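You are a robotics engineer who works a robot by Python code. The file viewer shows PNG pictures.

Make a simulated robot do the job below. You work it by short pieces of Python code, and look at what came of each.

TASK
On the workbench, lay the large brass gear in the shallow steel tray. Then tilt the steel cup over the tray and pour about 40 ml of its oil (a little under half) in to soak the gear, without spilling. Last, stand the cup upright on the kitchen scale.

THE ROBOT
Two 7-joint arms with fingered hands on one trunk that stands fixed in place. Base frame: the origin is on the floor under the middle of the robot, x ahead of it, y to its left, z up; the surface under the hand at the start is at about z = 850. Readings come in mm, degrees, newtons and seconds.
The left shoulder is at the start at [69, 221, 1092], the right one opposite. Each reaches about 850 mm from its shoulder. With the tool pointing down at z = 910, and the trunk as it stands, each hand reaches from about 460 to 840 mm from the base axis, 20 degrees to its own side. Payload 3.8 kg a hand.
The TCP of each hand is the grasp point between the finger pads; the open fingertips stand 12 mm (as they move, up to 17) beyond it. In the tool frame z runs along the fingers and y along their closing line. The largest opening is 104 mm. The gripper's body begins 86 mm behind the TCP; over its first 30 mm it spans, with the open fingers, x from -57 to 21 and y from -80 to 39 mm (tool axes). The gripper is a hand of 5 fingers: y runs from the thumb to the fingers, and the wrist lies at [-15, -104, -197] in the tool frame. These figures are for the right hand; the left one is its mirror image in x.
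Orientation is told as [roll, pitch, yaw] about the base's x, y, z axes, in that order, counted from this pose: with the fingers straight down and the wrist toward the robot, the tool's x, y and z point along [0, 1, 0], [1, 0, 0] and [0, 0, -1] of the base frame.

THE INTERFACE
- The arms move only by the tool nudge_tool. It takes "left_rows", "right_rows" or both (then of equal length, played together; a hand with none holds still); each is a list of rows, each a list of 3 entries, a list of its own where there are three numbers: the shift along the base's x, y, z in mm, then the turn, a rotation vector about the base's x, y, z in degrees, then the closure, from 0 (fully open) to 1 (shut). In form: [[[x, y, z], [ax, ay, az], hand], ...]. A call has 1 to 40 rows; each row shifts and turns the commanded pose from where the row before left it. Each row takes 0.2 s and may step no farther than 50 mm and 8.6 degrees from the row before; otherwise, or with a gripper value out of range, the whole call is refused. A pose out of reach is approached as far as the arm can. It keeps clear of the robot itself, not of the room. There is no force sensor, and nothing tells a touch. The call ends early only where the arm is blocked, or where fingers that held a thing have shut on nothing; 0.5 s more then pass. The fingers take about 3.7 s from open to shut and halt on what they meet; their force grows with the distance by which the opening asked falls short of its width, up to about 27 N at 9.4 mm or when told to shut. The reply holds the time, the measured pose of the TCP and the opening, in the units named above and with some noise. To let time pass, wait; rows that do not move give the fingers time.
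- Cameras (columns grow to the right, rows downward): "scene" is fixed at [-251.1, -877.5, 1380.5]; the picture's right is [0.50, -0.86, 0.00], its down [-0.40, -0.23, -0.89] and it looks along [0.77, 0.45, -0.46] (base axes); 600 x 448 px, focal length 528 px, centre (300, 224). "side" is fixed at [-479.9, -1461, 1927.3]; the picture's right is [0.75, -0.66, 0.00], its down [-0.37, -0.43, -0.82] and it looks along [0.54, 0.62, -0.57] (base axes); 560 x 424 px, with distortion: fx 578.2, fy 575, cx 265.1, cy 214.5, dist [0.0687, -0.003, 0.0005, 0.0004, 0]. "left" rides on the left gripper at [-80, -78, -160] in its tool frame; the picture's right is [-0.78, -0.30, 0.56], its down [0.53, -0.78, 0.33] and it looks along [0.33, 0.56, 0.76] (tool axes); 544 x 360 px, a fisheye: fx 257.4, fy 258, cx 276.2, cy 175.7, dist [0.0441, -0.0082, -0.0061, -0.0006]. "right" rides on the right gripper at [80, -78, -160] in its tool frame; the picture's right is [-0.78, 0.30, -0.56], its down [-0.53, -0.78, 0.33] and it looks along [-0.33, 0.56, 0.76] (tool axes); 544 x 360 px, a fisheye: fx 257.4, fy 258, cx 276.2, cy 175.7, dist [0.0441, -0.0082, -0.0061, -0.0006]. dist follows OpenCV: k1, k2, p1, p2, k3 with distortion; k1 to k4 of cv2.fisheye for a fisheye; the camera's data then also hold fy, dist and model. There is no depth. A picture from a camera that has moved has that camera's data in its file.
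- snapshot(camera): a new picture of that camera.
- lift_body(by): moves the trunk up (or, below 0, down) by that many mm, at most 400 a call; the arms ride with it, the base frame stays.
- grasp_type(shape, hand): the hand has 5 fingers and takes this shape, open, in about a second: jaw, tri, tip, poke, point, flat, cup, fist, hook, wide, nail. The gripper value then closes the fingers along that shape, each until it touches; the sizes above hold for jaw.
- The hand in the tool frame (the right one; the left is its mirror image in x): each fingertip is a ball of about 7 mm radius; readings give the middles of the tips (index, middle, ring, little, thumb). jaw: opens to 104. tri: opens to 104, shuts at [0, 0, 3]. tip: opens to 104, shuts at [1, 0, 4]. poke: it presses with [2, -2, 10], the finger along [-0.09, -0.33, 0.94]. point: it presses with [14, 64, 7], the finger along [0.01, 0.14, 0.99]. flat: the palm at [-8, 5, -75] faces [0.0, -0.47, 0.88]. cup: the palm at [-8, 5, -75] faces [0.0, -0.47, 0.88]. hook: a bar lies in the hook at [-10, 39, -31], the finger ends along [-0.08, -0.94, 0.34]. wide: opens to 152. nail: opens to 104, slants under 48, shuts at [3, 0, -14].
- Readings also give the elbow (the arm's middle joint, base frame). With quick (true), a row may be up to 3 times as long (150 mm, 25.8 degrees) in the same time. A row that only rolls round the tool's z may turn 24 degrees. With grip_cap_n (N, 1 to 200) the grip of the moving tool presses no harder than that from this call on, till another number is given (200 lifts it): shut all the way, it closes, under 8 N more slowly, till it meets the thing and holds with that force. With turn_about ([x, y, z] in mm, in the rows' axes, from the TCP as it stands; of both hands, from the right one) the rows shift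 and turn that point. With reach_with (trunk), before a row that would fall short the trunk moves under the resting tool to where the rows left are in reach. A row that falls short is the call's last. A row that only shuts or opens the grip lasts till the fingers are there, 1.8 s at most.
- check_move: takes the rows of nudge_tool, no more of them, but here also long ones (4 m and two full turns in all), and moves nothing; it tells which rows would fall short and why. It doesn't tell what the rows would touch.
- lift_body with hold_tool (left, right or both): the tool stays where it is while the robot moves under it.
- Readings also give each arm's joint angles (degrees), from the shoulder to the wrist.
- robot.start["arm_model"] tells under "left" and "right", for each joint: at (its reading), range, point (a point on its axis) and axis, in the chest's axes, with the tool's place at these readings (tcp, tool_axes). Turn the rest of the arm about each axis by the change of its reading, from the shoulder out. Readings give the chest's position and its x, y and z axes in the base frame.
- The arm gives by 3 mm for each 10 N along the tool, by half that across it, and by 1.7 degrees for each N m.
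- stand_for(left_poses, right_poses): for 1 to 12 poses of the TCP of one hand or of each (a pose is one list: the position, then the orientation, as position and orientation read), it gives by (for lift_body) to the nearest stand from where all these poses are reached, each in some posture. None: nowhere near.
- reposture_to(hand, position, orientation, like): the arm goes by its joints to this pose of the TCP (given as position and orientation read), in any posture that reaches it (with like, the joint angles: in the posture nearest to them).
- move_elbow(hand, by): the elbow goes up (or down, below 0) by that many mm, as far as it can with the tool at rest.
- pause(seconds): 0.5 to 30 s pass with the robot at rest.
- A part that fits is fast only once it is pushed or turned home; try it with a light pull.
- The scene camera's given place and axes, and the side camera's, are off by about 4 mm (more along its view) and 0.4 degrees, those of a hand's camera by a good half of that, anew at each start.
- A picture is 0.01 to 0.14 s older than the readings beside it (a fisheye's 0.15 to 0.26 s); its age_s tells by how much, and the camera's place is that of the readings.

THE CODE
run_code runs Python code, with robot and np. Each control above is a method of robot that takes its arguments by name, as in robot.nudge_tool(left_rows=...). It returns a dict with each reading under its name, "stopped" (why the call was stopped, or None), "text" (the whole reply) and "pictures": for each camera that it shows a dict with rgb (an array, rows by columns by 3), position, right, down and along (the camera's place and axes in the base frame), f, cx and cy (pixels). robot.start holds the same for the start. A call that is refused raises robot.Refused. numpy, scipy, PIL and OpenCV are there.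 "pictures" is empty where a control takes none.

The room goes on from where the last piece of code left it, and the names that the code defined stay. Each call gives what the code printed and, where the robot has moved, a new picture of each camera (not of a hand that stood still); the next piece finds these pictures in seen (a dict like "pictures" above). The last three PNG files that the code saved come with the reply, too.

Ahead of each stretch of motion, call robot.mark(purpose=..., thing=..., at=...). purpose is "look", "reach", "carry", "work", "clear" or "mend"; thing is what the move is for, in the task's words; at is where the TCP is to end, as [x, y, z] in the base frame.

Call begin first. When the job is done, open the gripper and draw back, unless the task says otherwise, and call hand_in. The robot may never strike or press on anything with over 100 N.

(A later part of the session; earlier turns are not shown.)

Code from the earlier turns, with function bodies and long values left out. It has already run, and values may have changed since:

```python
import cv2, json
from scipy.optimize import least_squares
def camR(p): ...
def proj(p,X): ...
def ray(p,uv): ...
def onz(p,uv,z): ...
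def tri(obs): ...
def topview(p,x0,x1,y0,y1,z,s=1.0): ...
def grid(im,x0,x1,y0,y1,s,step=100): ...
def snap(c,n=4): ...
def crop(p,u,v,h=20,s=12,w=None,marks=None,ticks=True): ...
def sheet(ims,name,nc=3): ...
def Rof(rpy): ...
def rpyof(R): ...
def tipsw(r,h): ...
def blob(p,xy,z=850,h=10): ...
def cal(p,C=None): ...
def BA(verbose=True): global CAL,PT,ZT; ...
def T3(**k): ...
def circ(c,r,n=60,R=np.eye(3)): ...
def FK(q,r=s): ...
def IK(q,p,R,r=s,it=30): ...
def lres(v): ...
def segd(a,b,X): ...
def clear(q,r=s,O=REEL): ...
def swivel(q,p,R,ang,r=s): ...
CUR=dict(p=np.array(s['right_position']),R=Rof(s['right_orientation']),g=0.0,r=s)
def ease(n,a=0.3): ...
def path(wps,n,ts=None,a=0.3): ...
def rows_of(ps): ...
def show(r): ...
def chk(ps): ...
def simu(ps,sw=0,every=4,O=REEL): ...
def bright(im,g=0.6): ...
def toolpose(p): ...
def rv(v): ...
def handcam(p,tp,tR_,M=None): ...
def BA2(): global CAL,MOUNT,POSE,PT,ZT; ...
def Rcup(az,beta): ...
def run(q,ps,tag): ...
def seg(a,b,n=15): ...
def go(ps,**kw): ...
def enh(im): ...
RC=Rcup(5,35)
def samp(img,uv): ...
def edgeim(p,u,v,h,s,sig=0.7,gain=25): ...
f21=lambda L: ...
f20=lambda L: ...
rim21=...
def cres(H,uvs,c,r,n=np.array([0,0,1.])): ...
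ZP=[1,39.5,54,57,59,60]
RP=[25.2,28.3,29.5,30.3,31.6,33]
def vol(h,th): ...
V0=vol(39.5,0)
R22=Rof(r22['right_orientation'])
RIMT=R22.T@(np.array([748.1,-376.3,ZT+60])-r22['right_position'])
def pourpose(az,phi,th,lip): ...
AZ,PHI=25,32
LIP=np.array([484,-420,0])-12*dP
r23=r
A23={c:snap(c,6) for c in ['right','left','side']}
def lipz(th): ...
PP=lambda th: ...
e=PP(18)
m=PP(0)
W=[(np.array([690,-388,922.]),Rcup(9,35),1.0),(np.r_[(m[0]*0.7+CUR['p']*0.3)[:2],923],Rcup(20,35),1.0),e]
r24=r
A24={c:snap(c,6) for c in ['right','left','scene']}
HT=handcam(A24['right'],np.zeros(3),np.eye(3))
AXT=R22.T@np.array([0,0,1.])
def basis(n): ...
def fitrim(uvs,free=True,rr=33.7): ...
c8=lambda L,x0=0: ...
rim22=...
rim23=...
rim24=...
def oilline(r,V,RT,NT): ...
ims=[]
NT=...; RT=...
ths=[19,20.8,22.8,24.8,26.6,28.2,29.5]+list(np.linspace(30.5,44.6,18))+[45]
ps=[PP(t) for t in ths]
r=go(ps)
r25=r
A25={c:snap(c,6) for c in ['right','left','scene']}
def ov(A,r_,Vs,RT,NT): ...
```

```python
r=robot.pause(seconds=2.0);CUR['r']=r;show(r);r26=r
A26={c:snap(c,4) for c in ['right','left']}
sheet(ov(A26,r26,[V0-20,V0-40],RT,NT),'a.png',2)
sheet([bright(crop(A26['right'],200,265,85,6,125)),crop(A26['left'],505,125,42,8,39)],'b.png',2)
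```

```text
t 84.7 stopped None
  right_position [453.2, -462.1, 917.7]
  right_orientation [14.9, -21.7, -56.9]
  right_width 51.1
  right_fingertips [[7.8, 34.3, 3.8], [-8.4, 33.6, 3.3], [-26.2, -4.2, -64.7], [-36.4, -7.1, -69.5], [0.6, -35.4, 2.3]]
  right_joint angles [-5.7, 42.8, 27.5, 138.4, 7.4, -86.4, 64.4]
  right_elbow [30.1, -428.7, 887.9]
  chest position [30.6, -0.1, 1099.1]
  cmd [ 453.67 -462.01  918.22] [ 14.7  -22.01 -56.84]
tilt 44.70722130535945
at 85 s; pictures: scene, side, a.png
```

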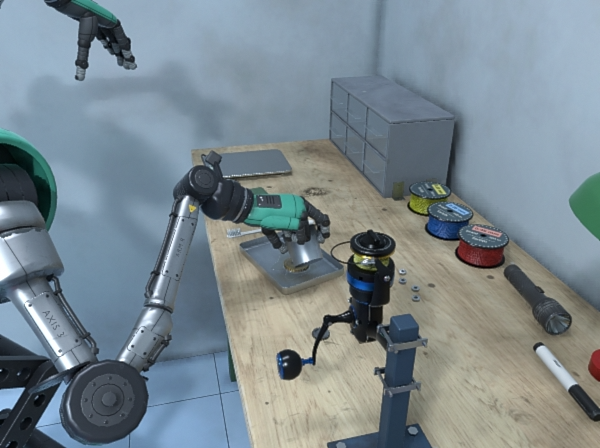

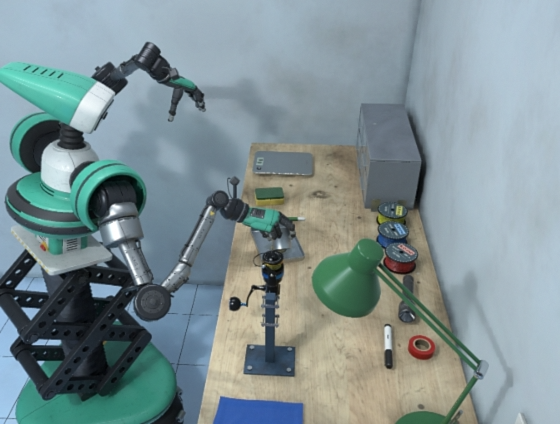

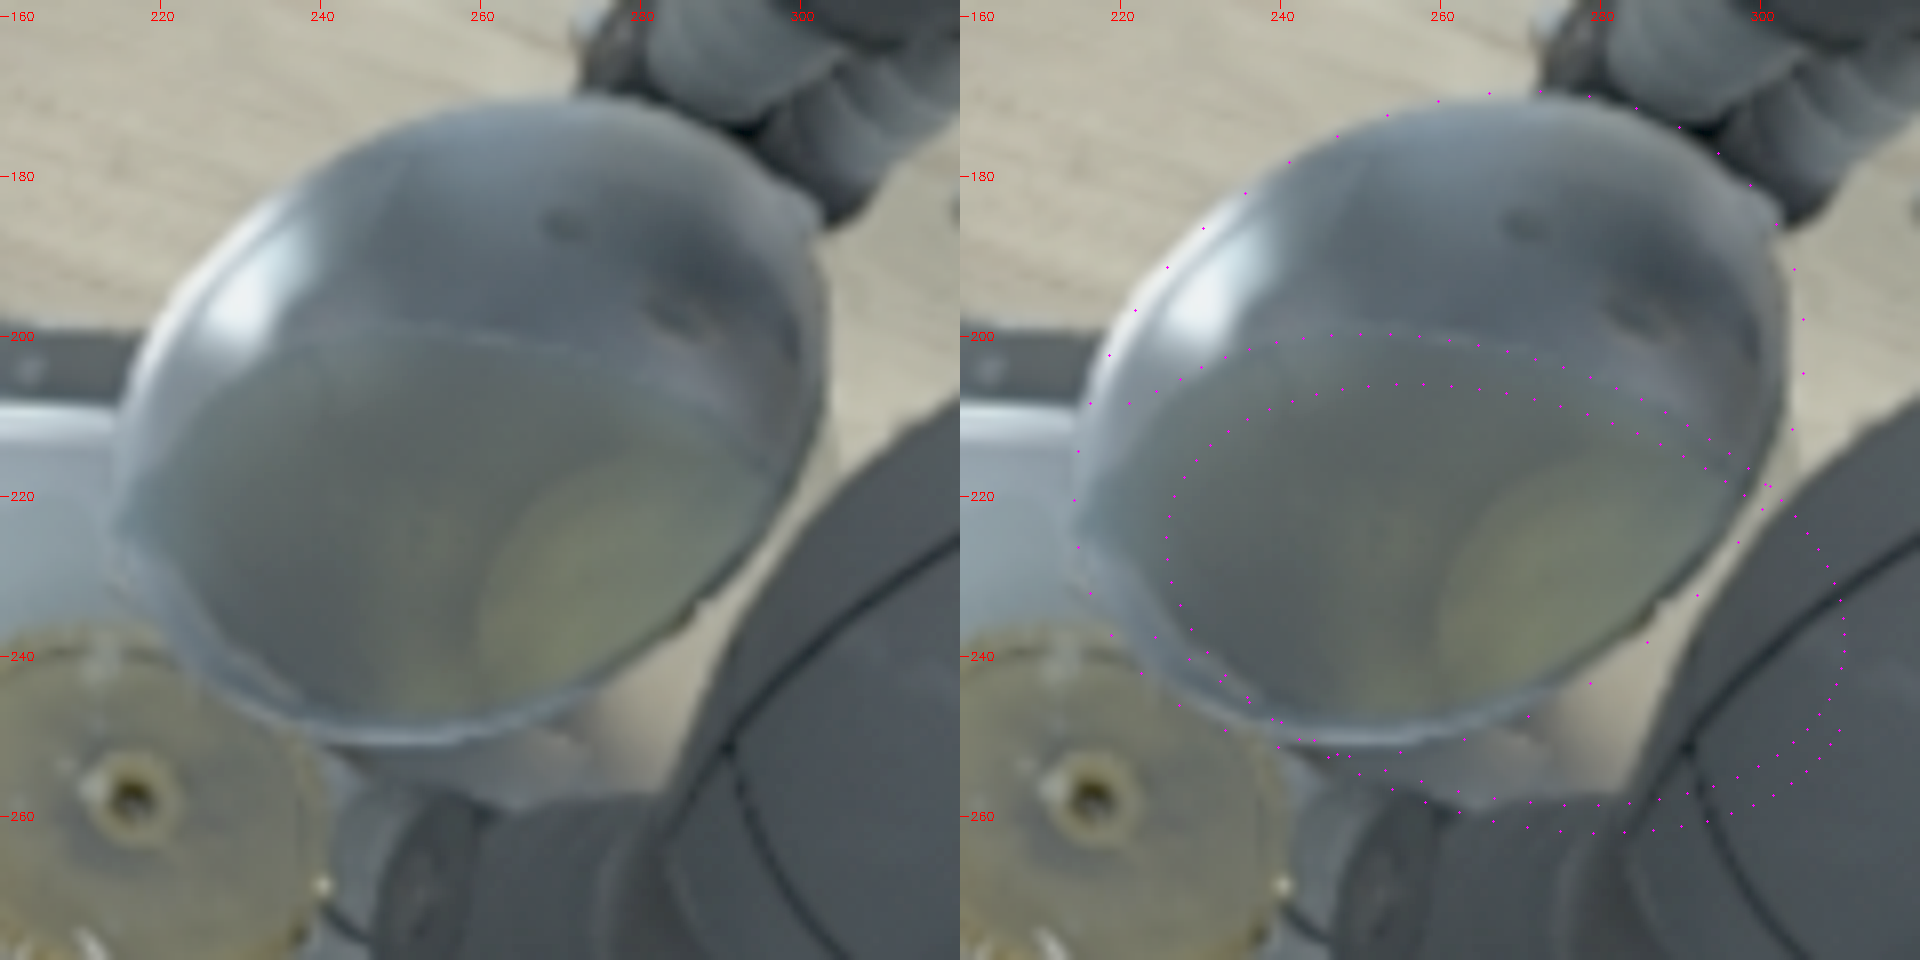

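View /workdir/runs/start0/b.png

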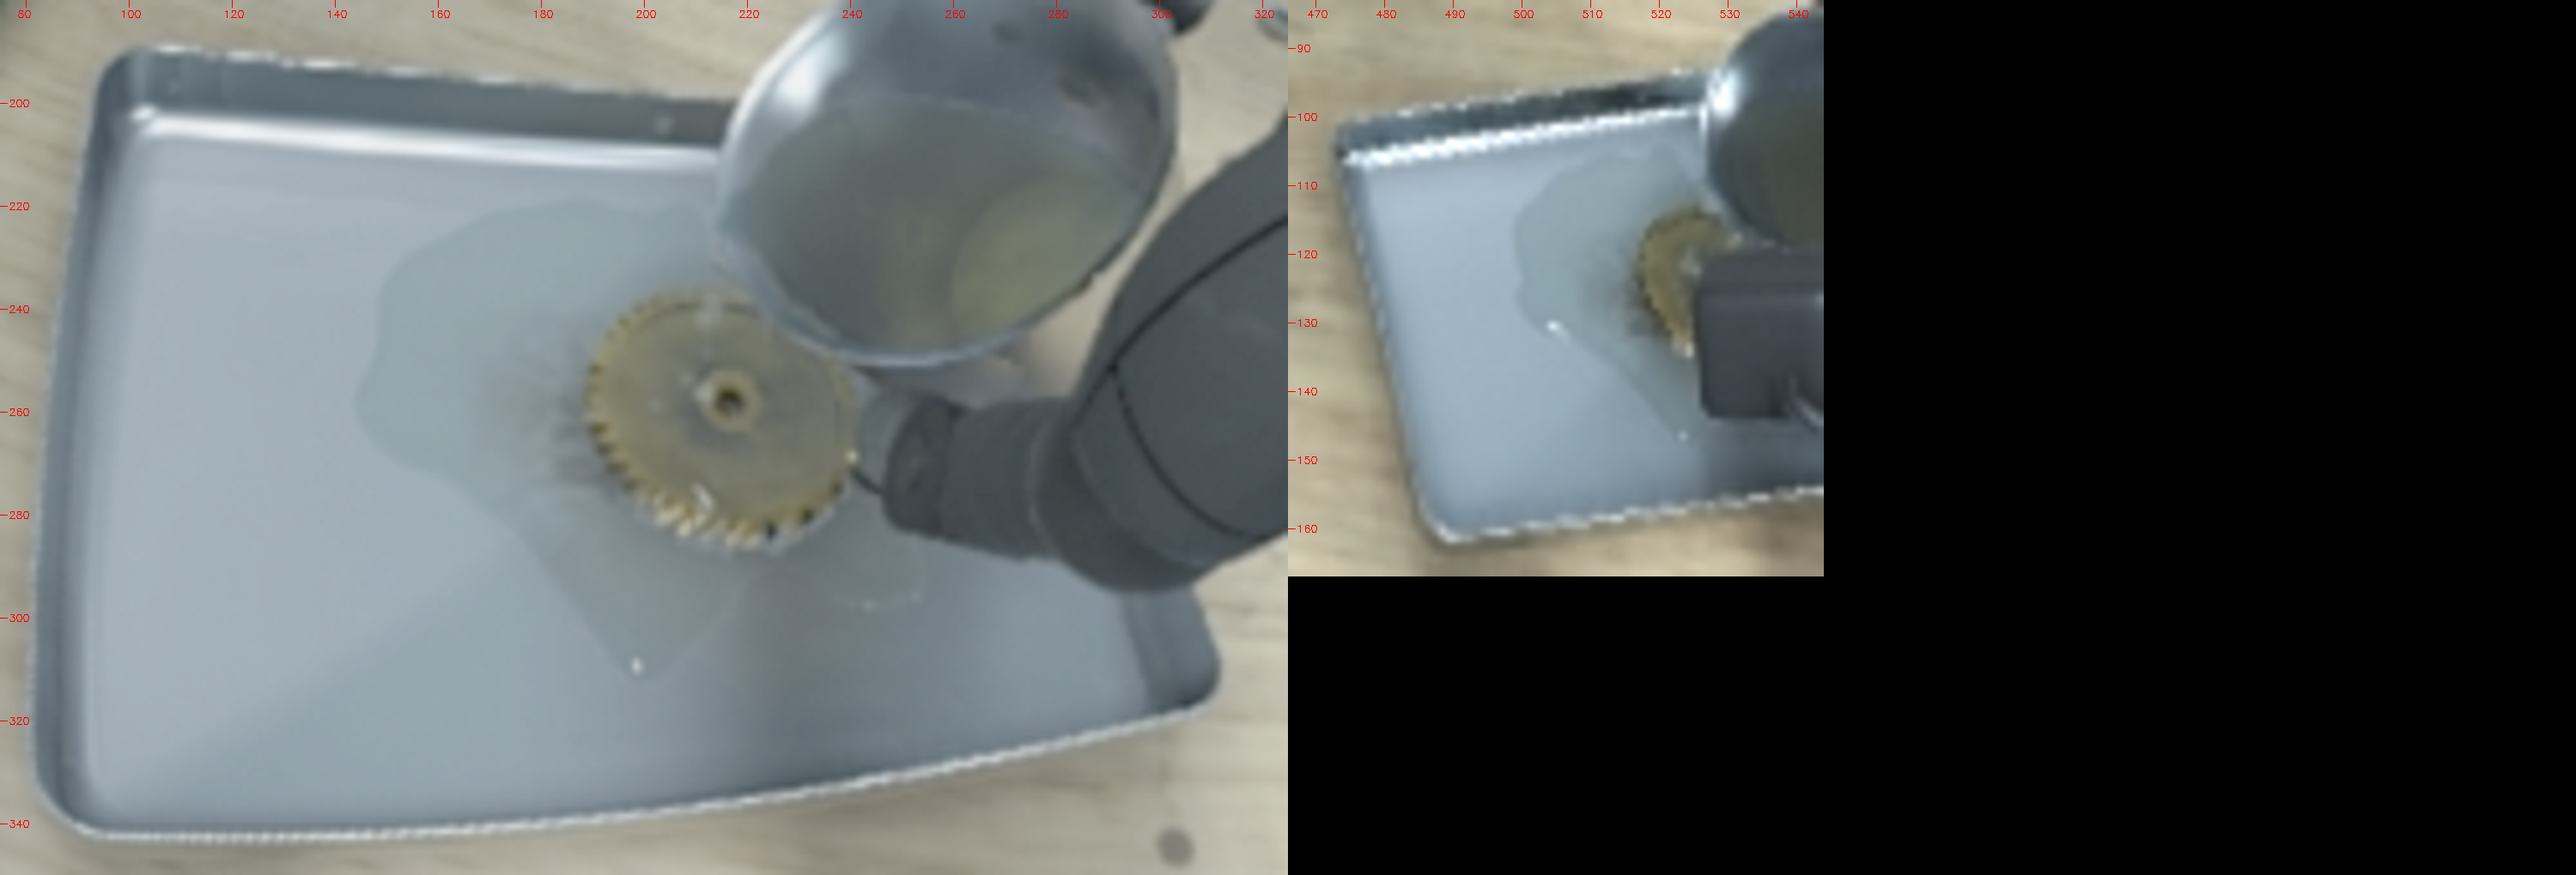

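```python
def fitoil(uvs,r_,RT,NT):
    R=Rof(r_['right_orientation']);up=R.T@[0,0,1];th=np.degrees(np.arccos(np.clip(up@NT,-1,1)));out=[]
    for uv in uvs:
        X=HT['position']+np.outer(np.linspace(120,280,3200),ray(HT,uv));z=(X-RT)@NT+60;rr=np.linalg.norm(X-RT-np.outer(z-60,NT),axis=1)
        ins=(rr<np.interp(z,ZP,RP))&(z<61);i=np.where(ins)[0][-1]
        h=60+((X[i]-RT)@up)/(NT@up);out.append(V0-vol(h,th))
    print('tilt %.1f poured'%th,np.round(out,1),'mean %.1f'%np.mean(out))
rim26=c8([(112,490),(132,385),(175,295),(258,205),(365,137),(465,105),(570,95),(675,112),(750,150),(812,240),(830,340),(800,490),(700,615),(555,707),(395,747),(275,726),(177,660),(127,575)])
fitrim(rim26);RT,NT=fitrim(rim26,False)
fitoil(c8([(165,460),(200,405),(250,362),(400,335),(500,337),(600,362),(700,415),(765,465),(195,620),(260,690)]),r26,RT,NT)
A27={c:snap(c,4) for c in ['right']}
sheet(ov(A27,r26,[V0-24],RT,NT),'a.png',2)
```

```text
rim [17.23  1.48 -8.08] [-0.97 -0.02] 0.2792346092697056
rim [17.54  1.14 -8.65] [-0. -0.] 0.3413501254477977
tilt 44.7 poured [26.  23.9 21.  21.6 18.7 18.1 22.9 28.2 22.2  6.5] mean 20.9
tilt 44.70473829972826
at 88 s; pictures: a.png
```

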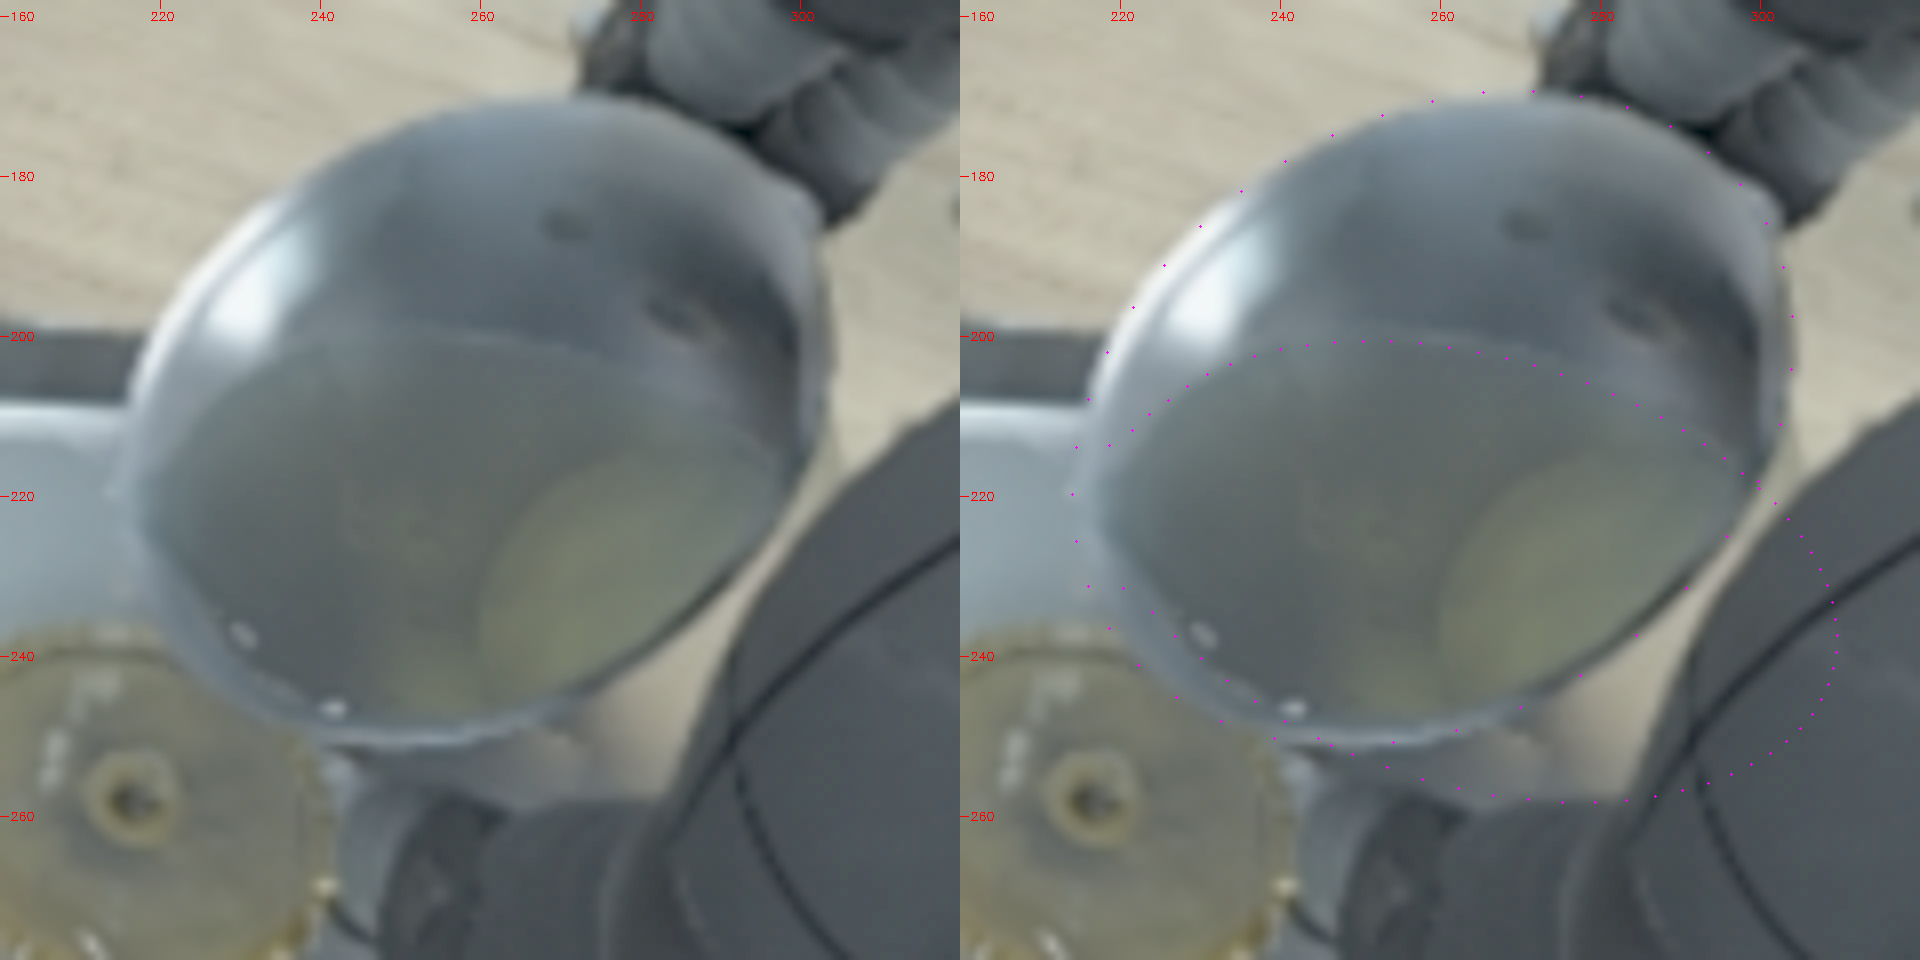

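```python
ths=list(45+6.8*ease(9))
r=go([PP(t) for t in ths])
r=robot.pause(seconds=3.5);CUR['r']=r;r28=r
A28={c:snap(c,4) for c in ['right']}
sheet(ov(A28,r28,[V0-40],RT,NT),'a.png',2)
```

```text
t 93.4 stopped None
  right_position [453.5, -460.9, 916.6]
  right_orientation [7.6, -24.5, -54.1]
  right_width 51.2
  right_fingertips [[8.8, 35.3, 3.3], [-8.7, 34.3, 4.7], [-26.1, -4.6, -65.4], [-36.4, -7.1, -69.5], [-1.2, -34.2, 3.2]]
  right_joint angles [-5.2, 47.6, 23.0, 138.0, 3.6, -89.6, 64.5]
  right_elbow [40.4, -447.0, 903.5]
  chest position [29.2, 0.7, 1100.4]
  cmd [ 454.51 -460.71  916.98] [  7.86 -24.61 -54.13]
  + right joints allow a turn about the tool's z of [30.0, -260.0]
tilt 51.89313002670241
at 97 s; pictures: scene, right, side, a.png
```

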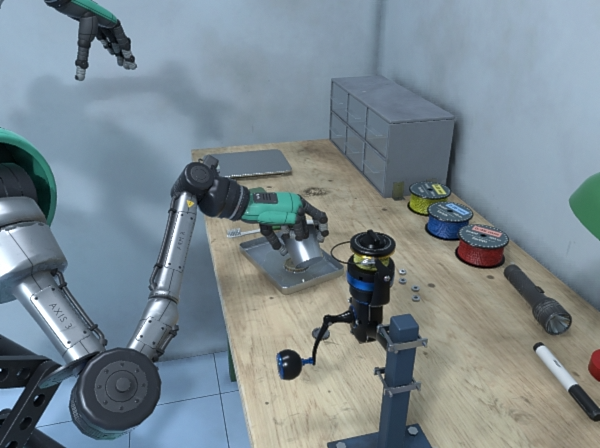

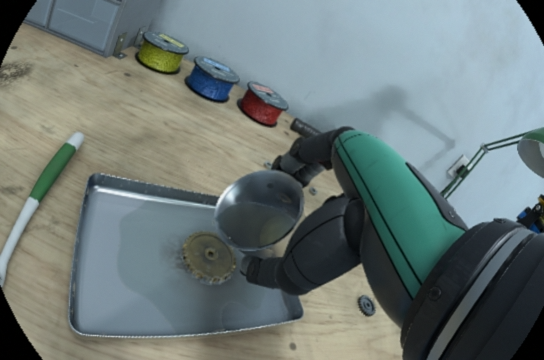

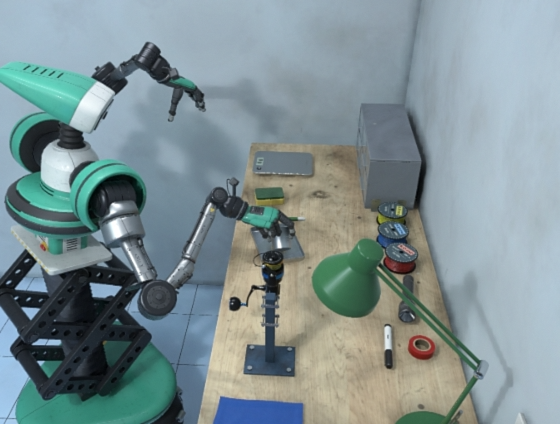

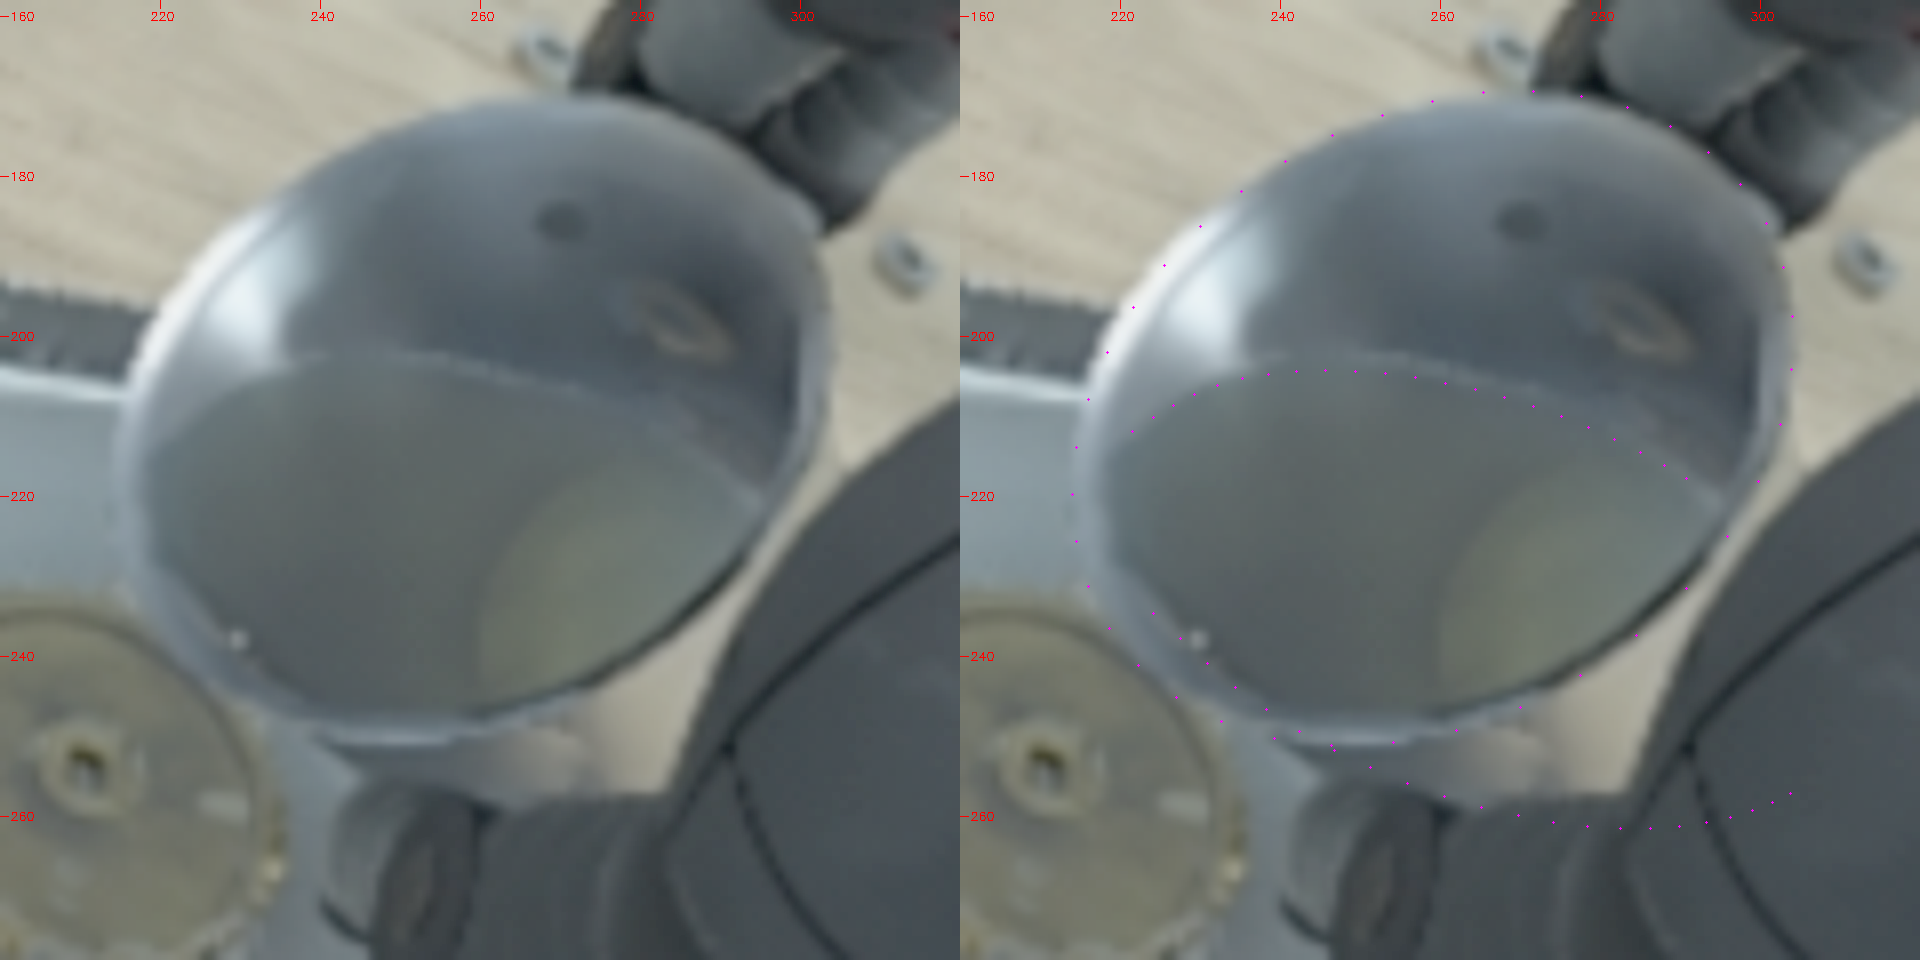

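```python
ths=list(51.8*(1-ease(15,0.35)))
ps=[PP(max(t,0)) for t in ths]
r=go(ps);r29=r
A29={c:snap(c,6) for c in ['right','left','scene']}
def oil_up(Vs,RT,NT):
    from scipy.optimize import brentq
    return np.vstack([circ(RT+NT*(h-60),np.interp(h,ZP,RP),60,basis(NT)) for h in [brentq(lambda h:vol(h,0.01)-V,1,59) for V in Vs]]+[circ(RT,33.7,40,basis(NT))])
sheet([bright(crop(A29['right'],260,218,60,8,60)),bright(crop(A29['right'],260,218,60,8,60,proj(HT,oil_up([V0,V0-40],RT,NT))))],'a.png',2)
```

```text
t 103.8 stopped None
  right_position [453.0, -458.1, 921.8]
  right_orientation [54.7, 0.0, -64.7]
  right_width 50.9
  right_fingertips [[7.8, 34.9, 3.8], [-9.1, 34.2, 3.8], [-26.8, -3.8, -65.5], [-36.4, -7.1, -69.5], [-0.8, -34.2, 1.8]]
  right_joint angles [-5.8, 19.8, 45.0, 135.1, 35.4, -67.6, 66.9]
  right_elbow [6.3, -341.5, 832.5]
  chest position [29.3, 0.7, 1100.4]
  cmd [ 455.87 -458.62  921.49] [ 55.   0. -65.]
  + right joints allow a turn about the tool's z of [100.0, -40.0]
at 104 s; pictures: scene, right, side, a.png
```

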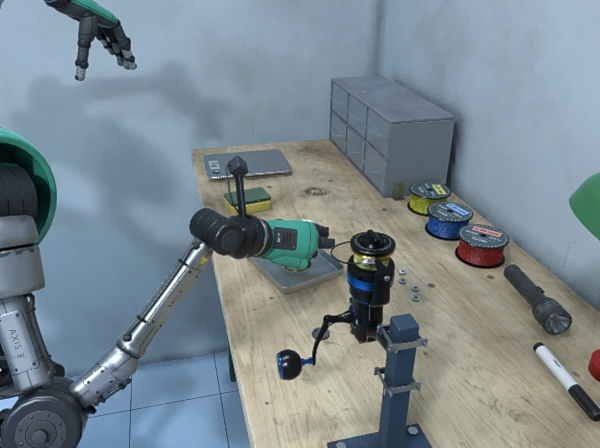

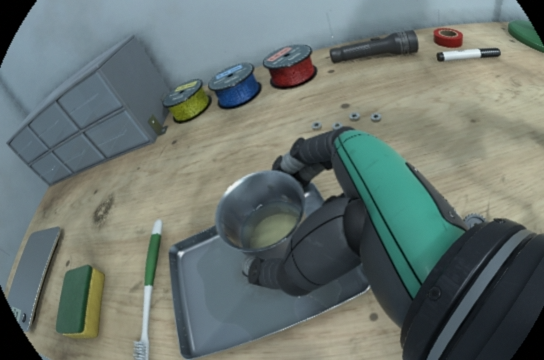

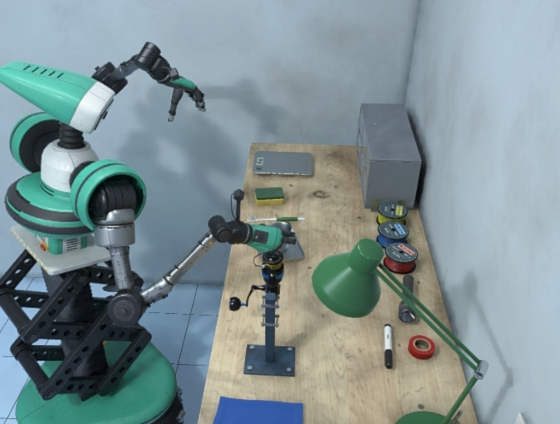

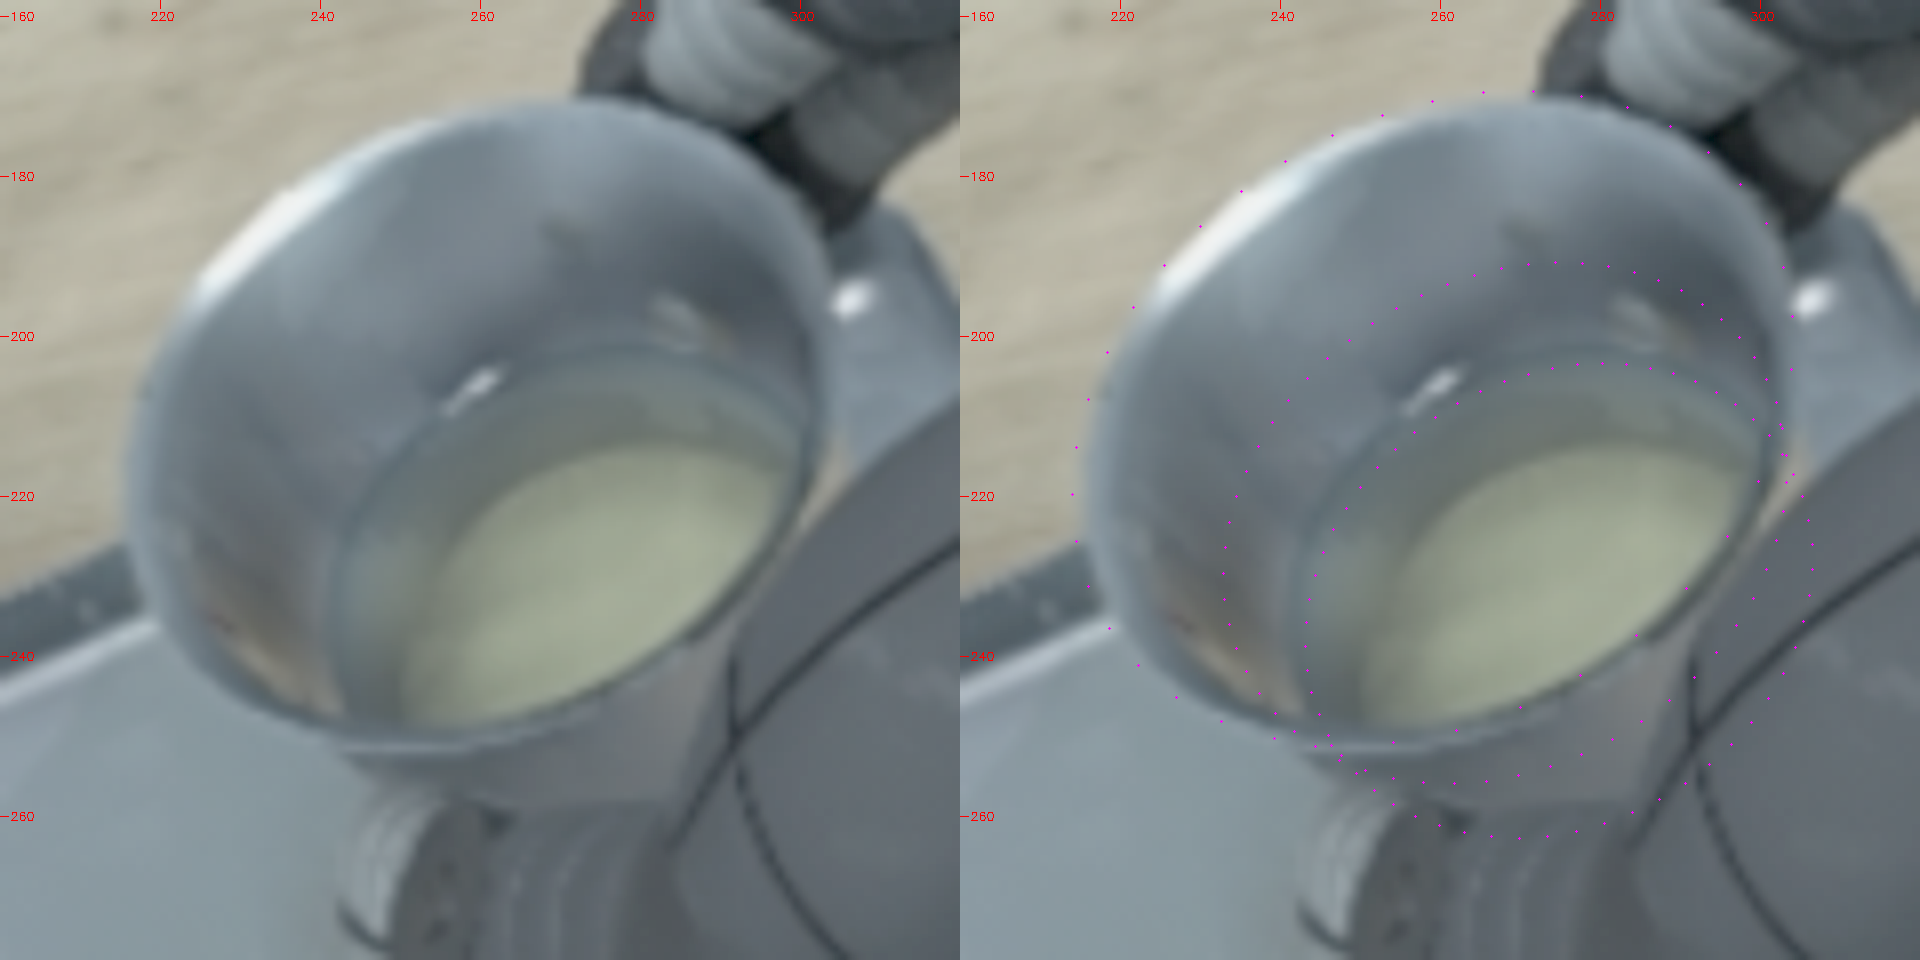

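```python
A30={c:snap(c,10) for c in ['right','left','side']}
rim29=c8([(123,490),(142,385),(183,295),(265,205),(372,138),(470,107),(585,97),(680,113),(757,153),(815,245),(832,345),(806,490),(708,622),(563,712),(405,754),(285,733),(187,665),(138,580)])
fitrim(rim29);RT,NT=fitrim(rim29,False)
def unwrap(A,RT,NT):
    B=basis(NT);v=RT-HT['position'];a0=np.arctan2(v@B[:,1],v@B[:,0])
    an=a0+np.radians(np.linspace(-100,100,600));z=np.linspace(62,10,781)
    AN,Z=np.meshgrid(an,z);Rr=np.interp(Z,ZP,RP)
    X=RT+(Z-60)[...,None]*NT+(Rr*np.cos(AN))[...,None]*B[:,0]+(Rr*np.sin(AN))[...,None]*B[:,1]
    uv=proj(HT,X.reshape(-1,3))-0.5
    im=cv2.remap(A['rgb'],uv[:,0].reshape(Z.shape).astype('f4'),uv[:,1].reshape(Z.shape).astype('f4'),cv2.INTER_CUBIC).astype(float)
    im=np.clip((im-30)*2.6,0,255).astype('u1')
    for h in range(15,61,5):
        y=int((62-h)*15);cv2.putText(im,str(h),(2,y-2),0,0.45,(255,0,0),1)
        for x in range(0,600,100): cv2.line(im,(x,y),(x+12,y),(255,0,0),1)
    return im
sheet([unwrap(A23['right'],*fitrim(rim23,False)),unwrap(A29['right'],RT,NT),unwrap(A30['right'],RT,NT)],'a.png',3)
sheet([bright(crop(A30['right'],260,218,60,8,60,proj(HT,oil_up([V0-40],RT,NT)))),bright(crop(A30['right'],265,275,90,5,110))],'b.png',2)
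```

```text
rim [16.21  1.8  -7.3 ] [-0.82  1.39] 0.3669371855779337
rim [16.82  1.18 -8.65] [-0.  0.] 0.4883809284879522
rim [17.4   1.17 -9.34] [-0.  0.] 0.40546428586194794
at 104 s; pictures: a.png
```

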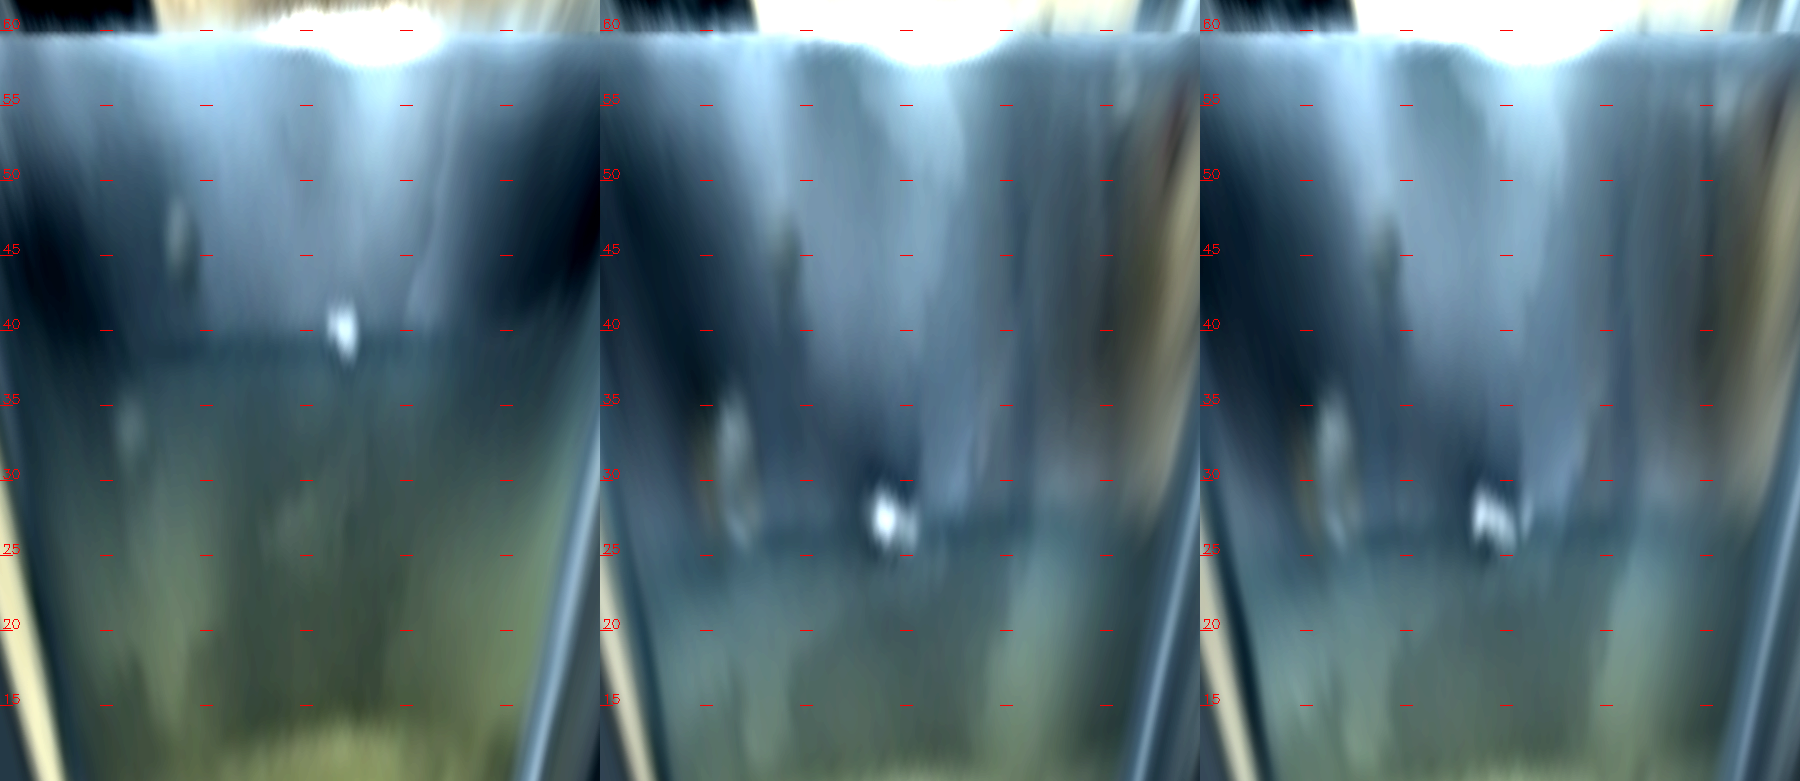

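```python
r=robot.pause(seconds=3);CUR['r']=r;r30=r;show(r)
A30={c:snap(c,10) for c in ['right','left','side']}
sheet([unwrap(A23['right'],*fitrim(rim23,False)),unwrap(A29['right'],RT,NT),unwrap(A30['right'],RT,NT)],'a.png',3)
sheet([bright(crop(A30['right'],260,218,60,8,60,proj(HT,oil_up([V0-40],RT,NT)))),bright(crop(A30['right'],265,275,90,5,110))],'b.png',2)
```

```text
t 107.0 stopped None
  right_position [453.0, -458.1, 921.6]
  right_orientation [54.7, 0.0, -64.7]
  right_width 51.2
  right_fingertips [[7.8, 34.9, 3.8], [-9.1, 34.2, 3.8], [-26.8, -3.8, -65.5], [-36.4, -7.1, -69.5], [-0.2, -33.9, 2.8]]
  right_joint angles [-5.8, 19.8, 45.0, 135.1, 35.4, -67.6, 66.9]
  right_elbow [6.3, -341.5, 832.5]
  chest position [29.4, 0.7, 1100.4]
  cmd [ 455.87 -458.62  921.49] [ 55.   0. -65.]
rim [17.4   1.17 -9.34] [-0.  0.] 0.40546428586194794
at 107 s; pictures: scene, side, a.png
```

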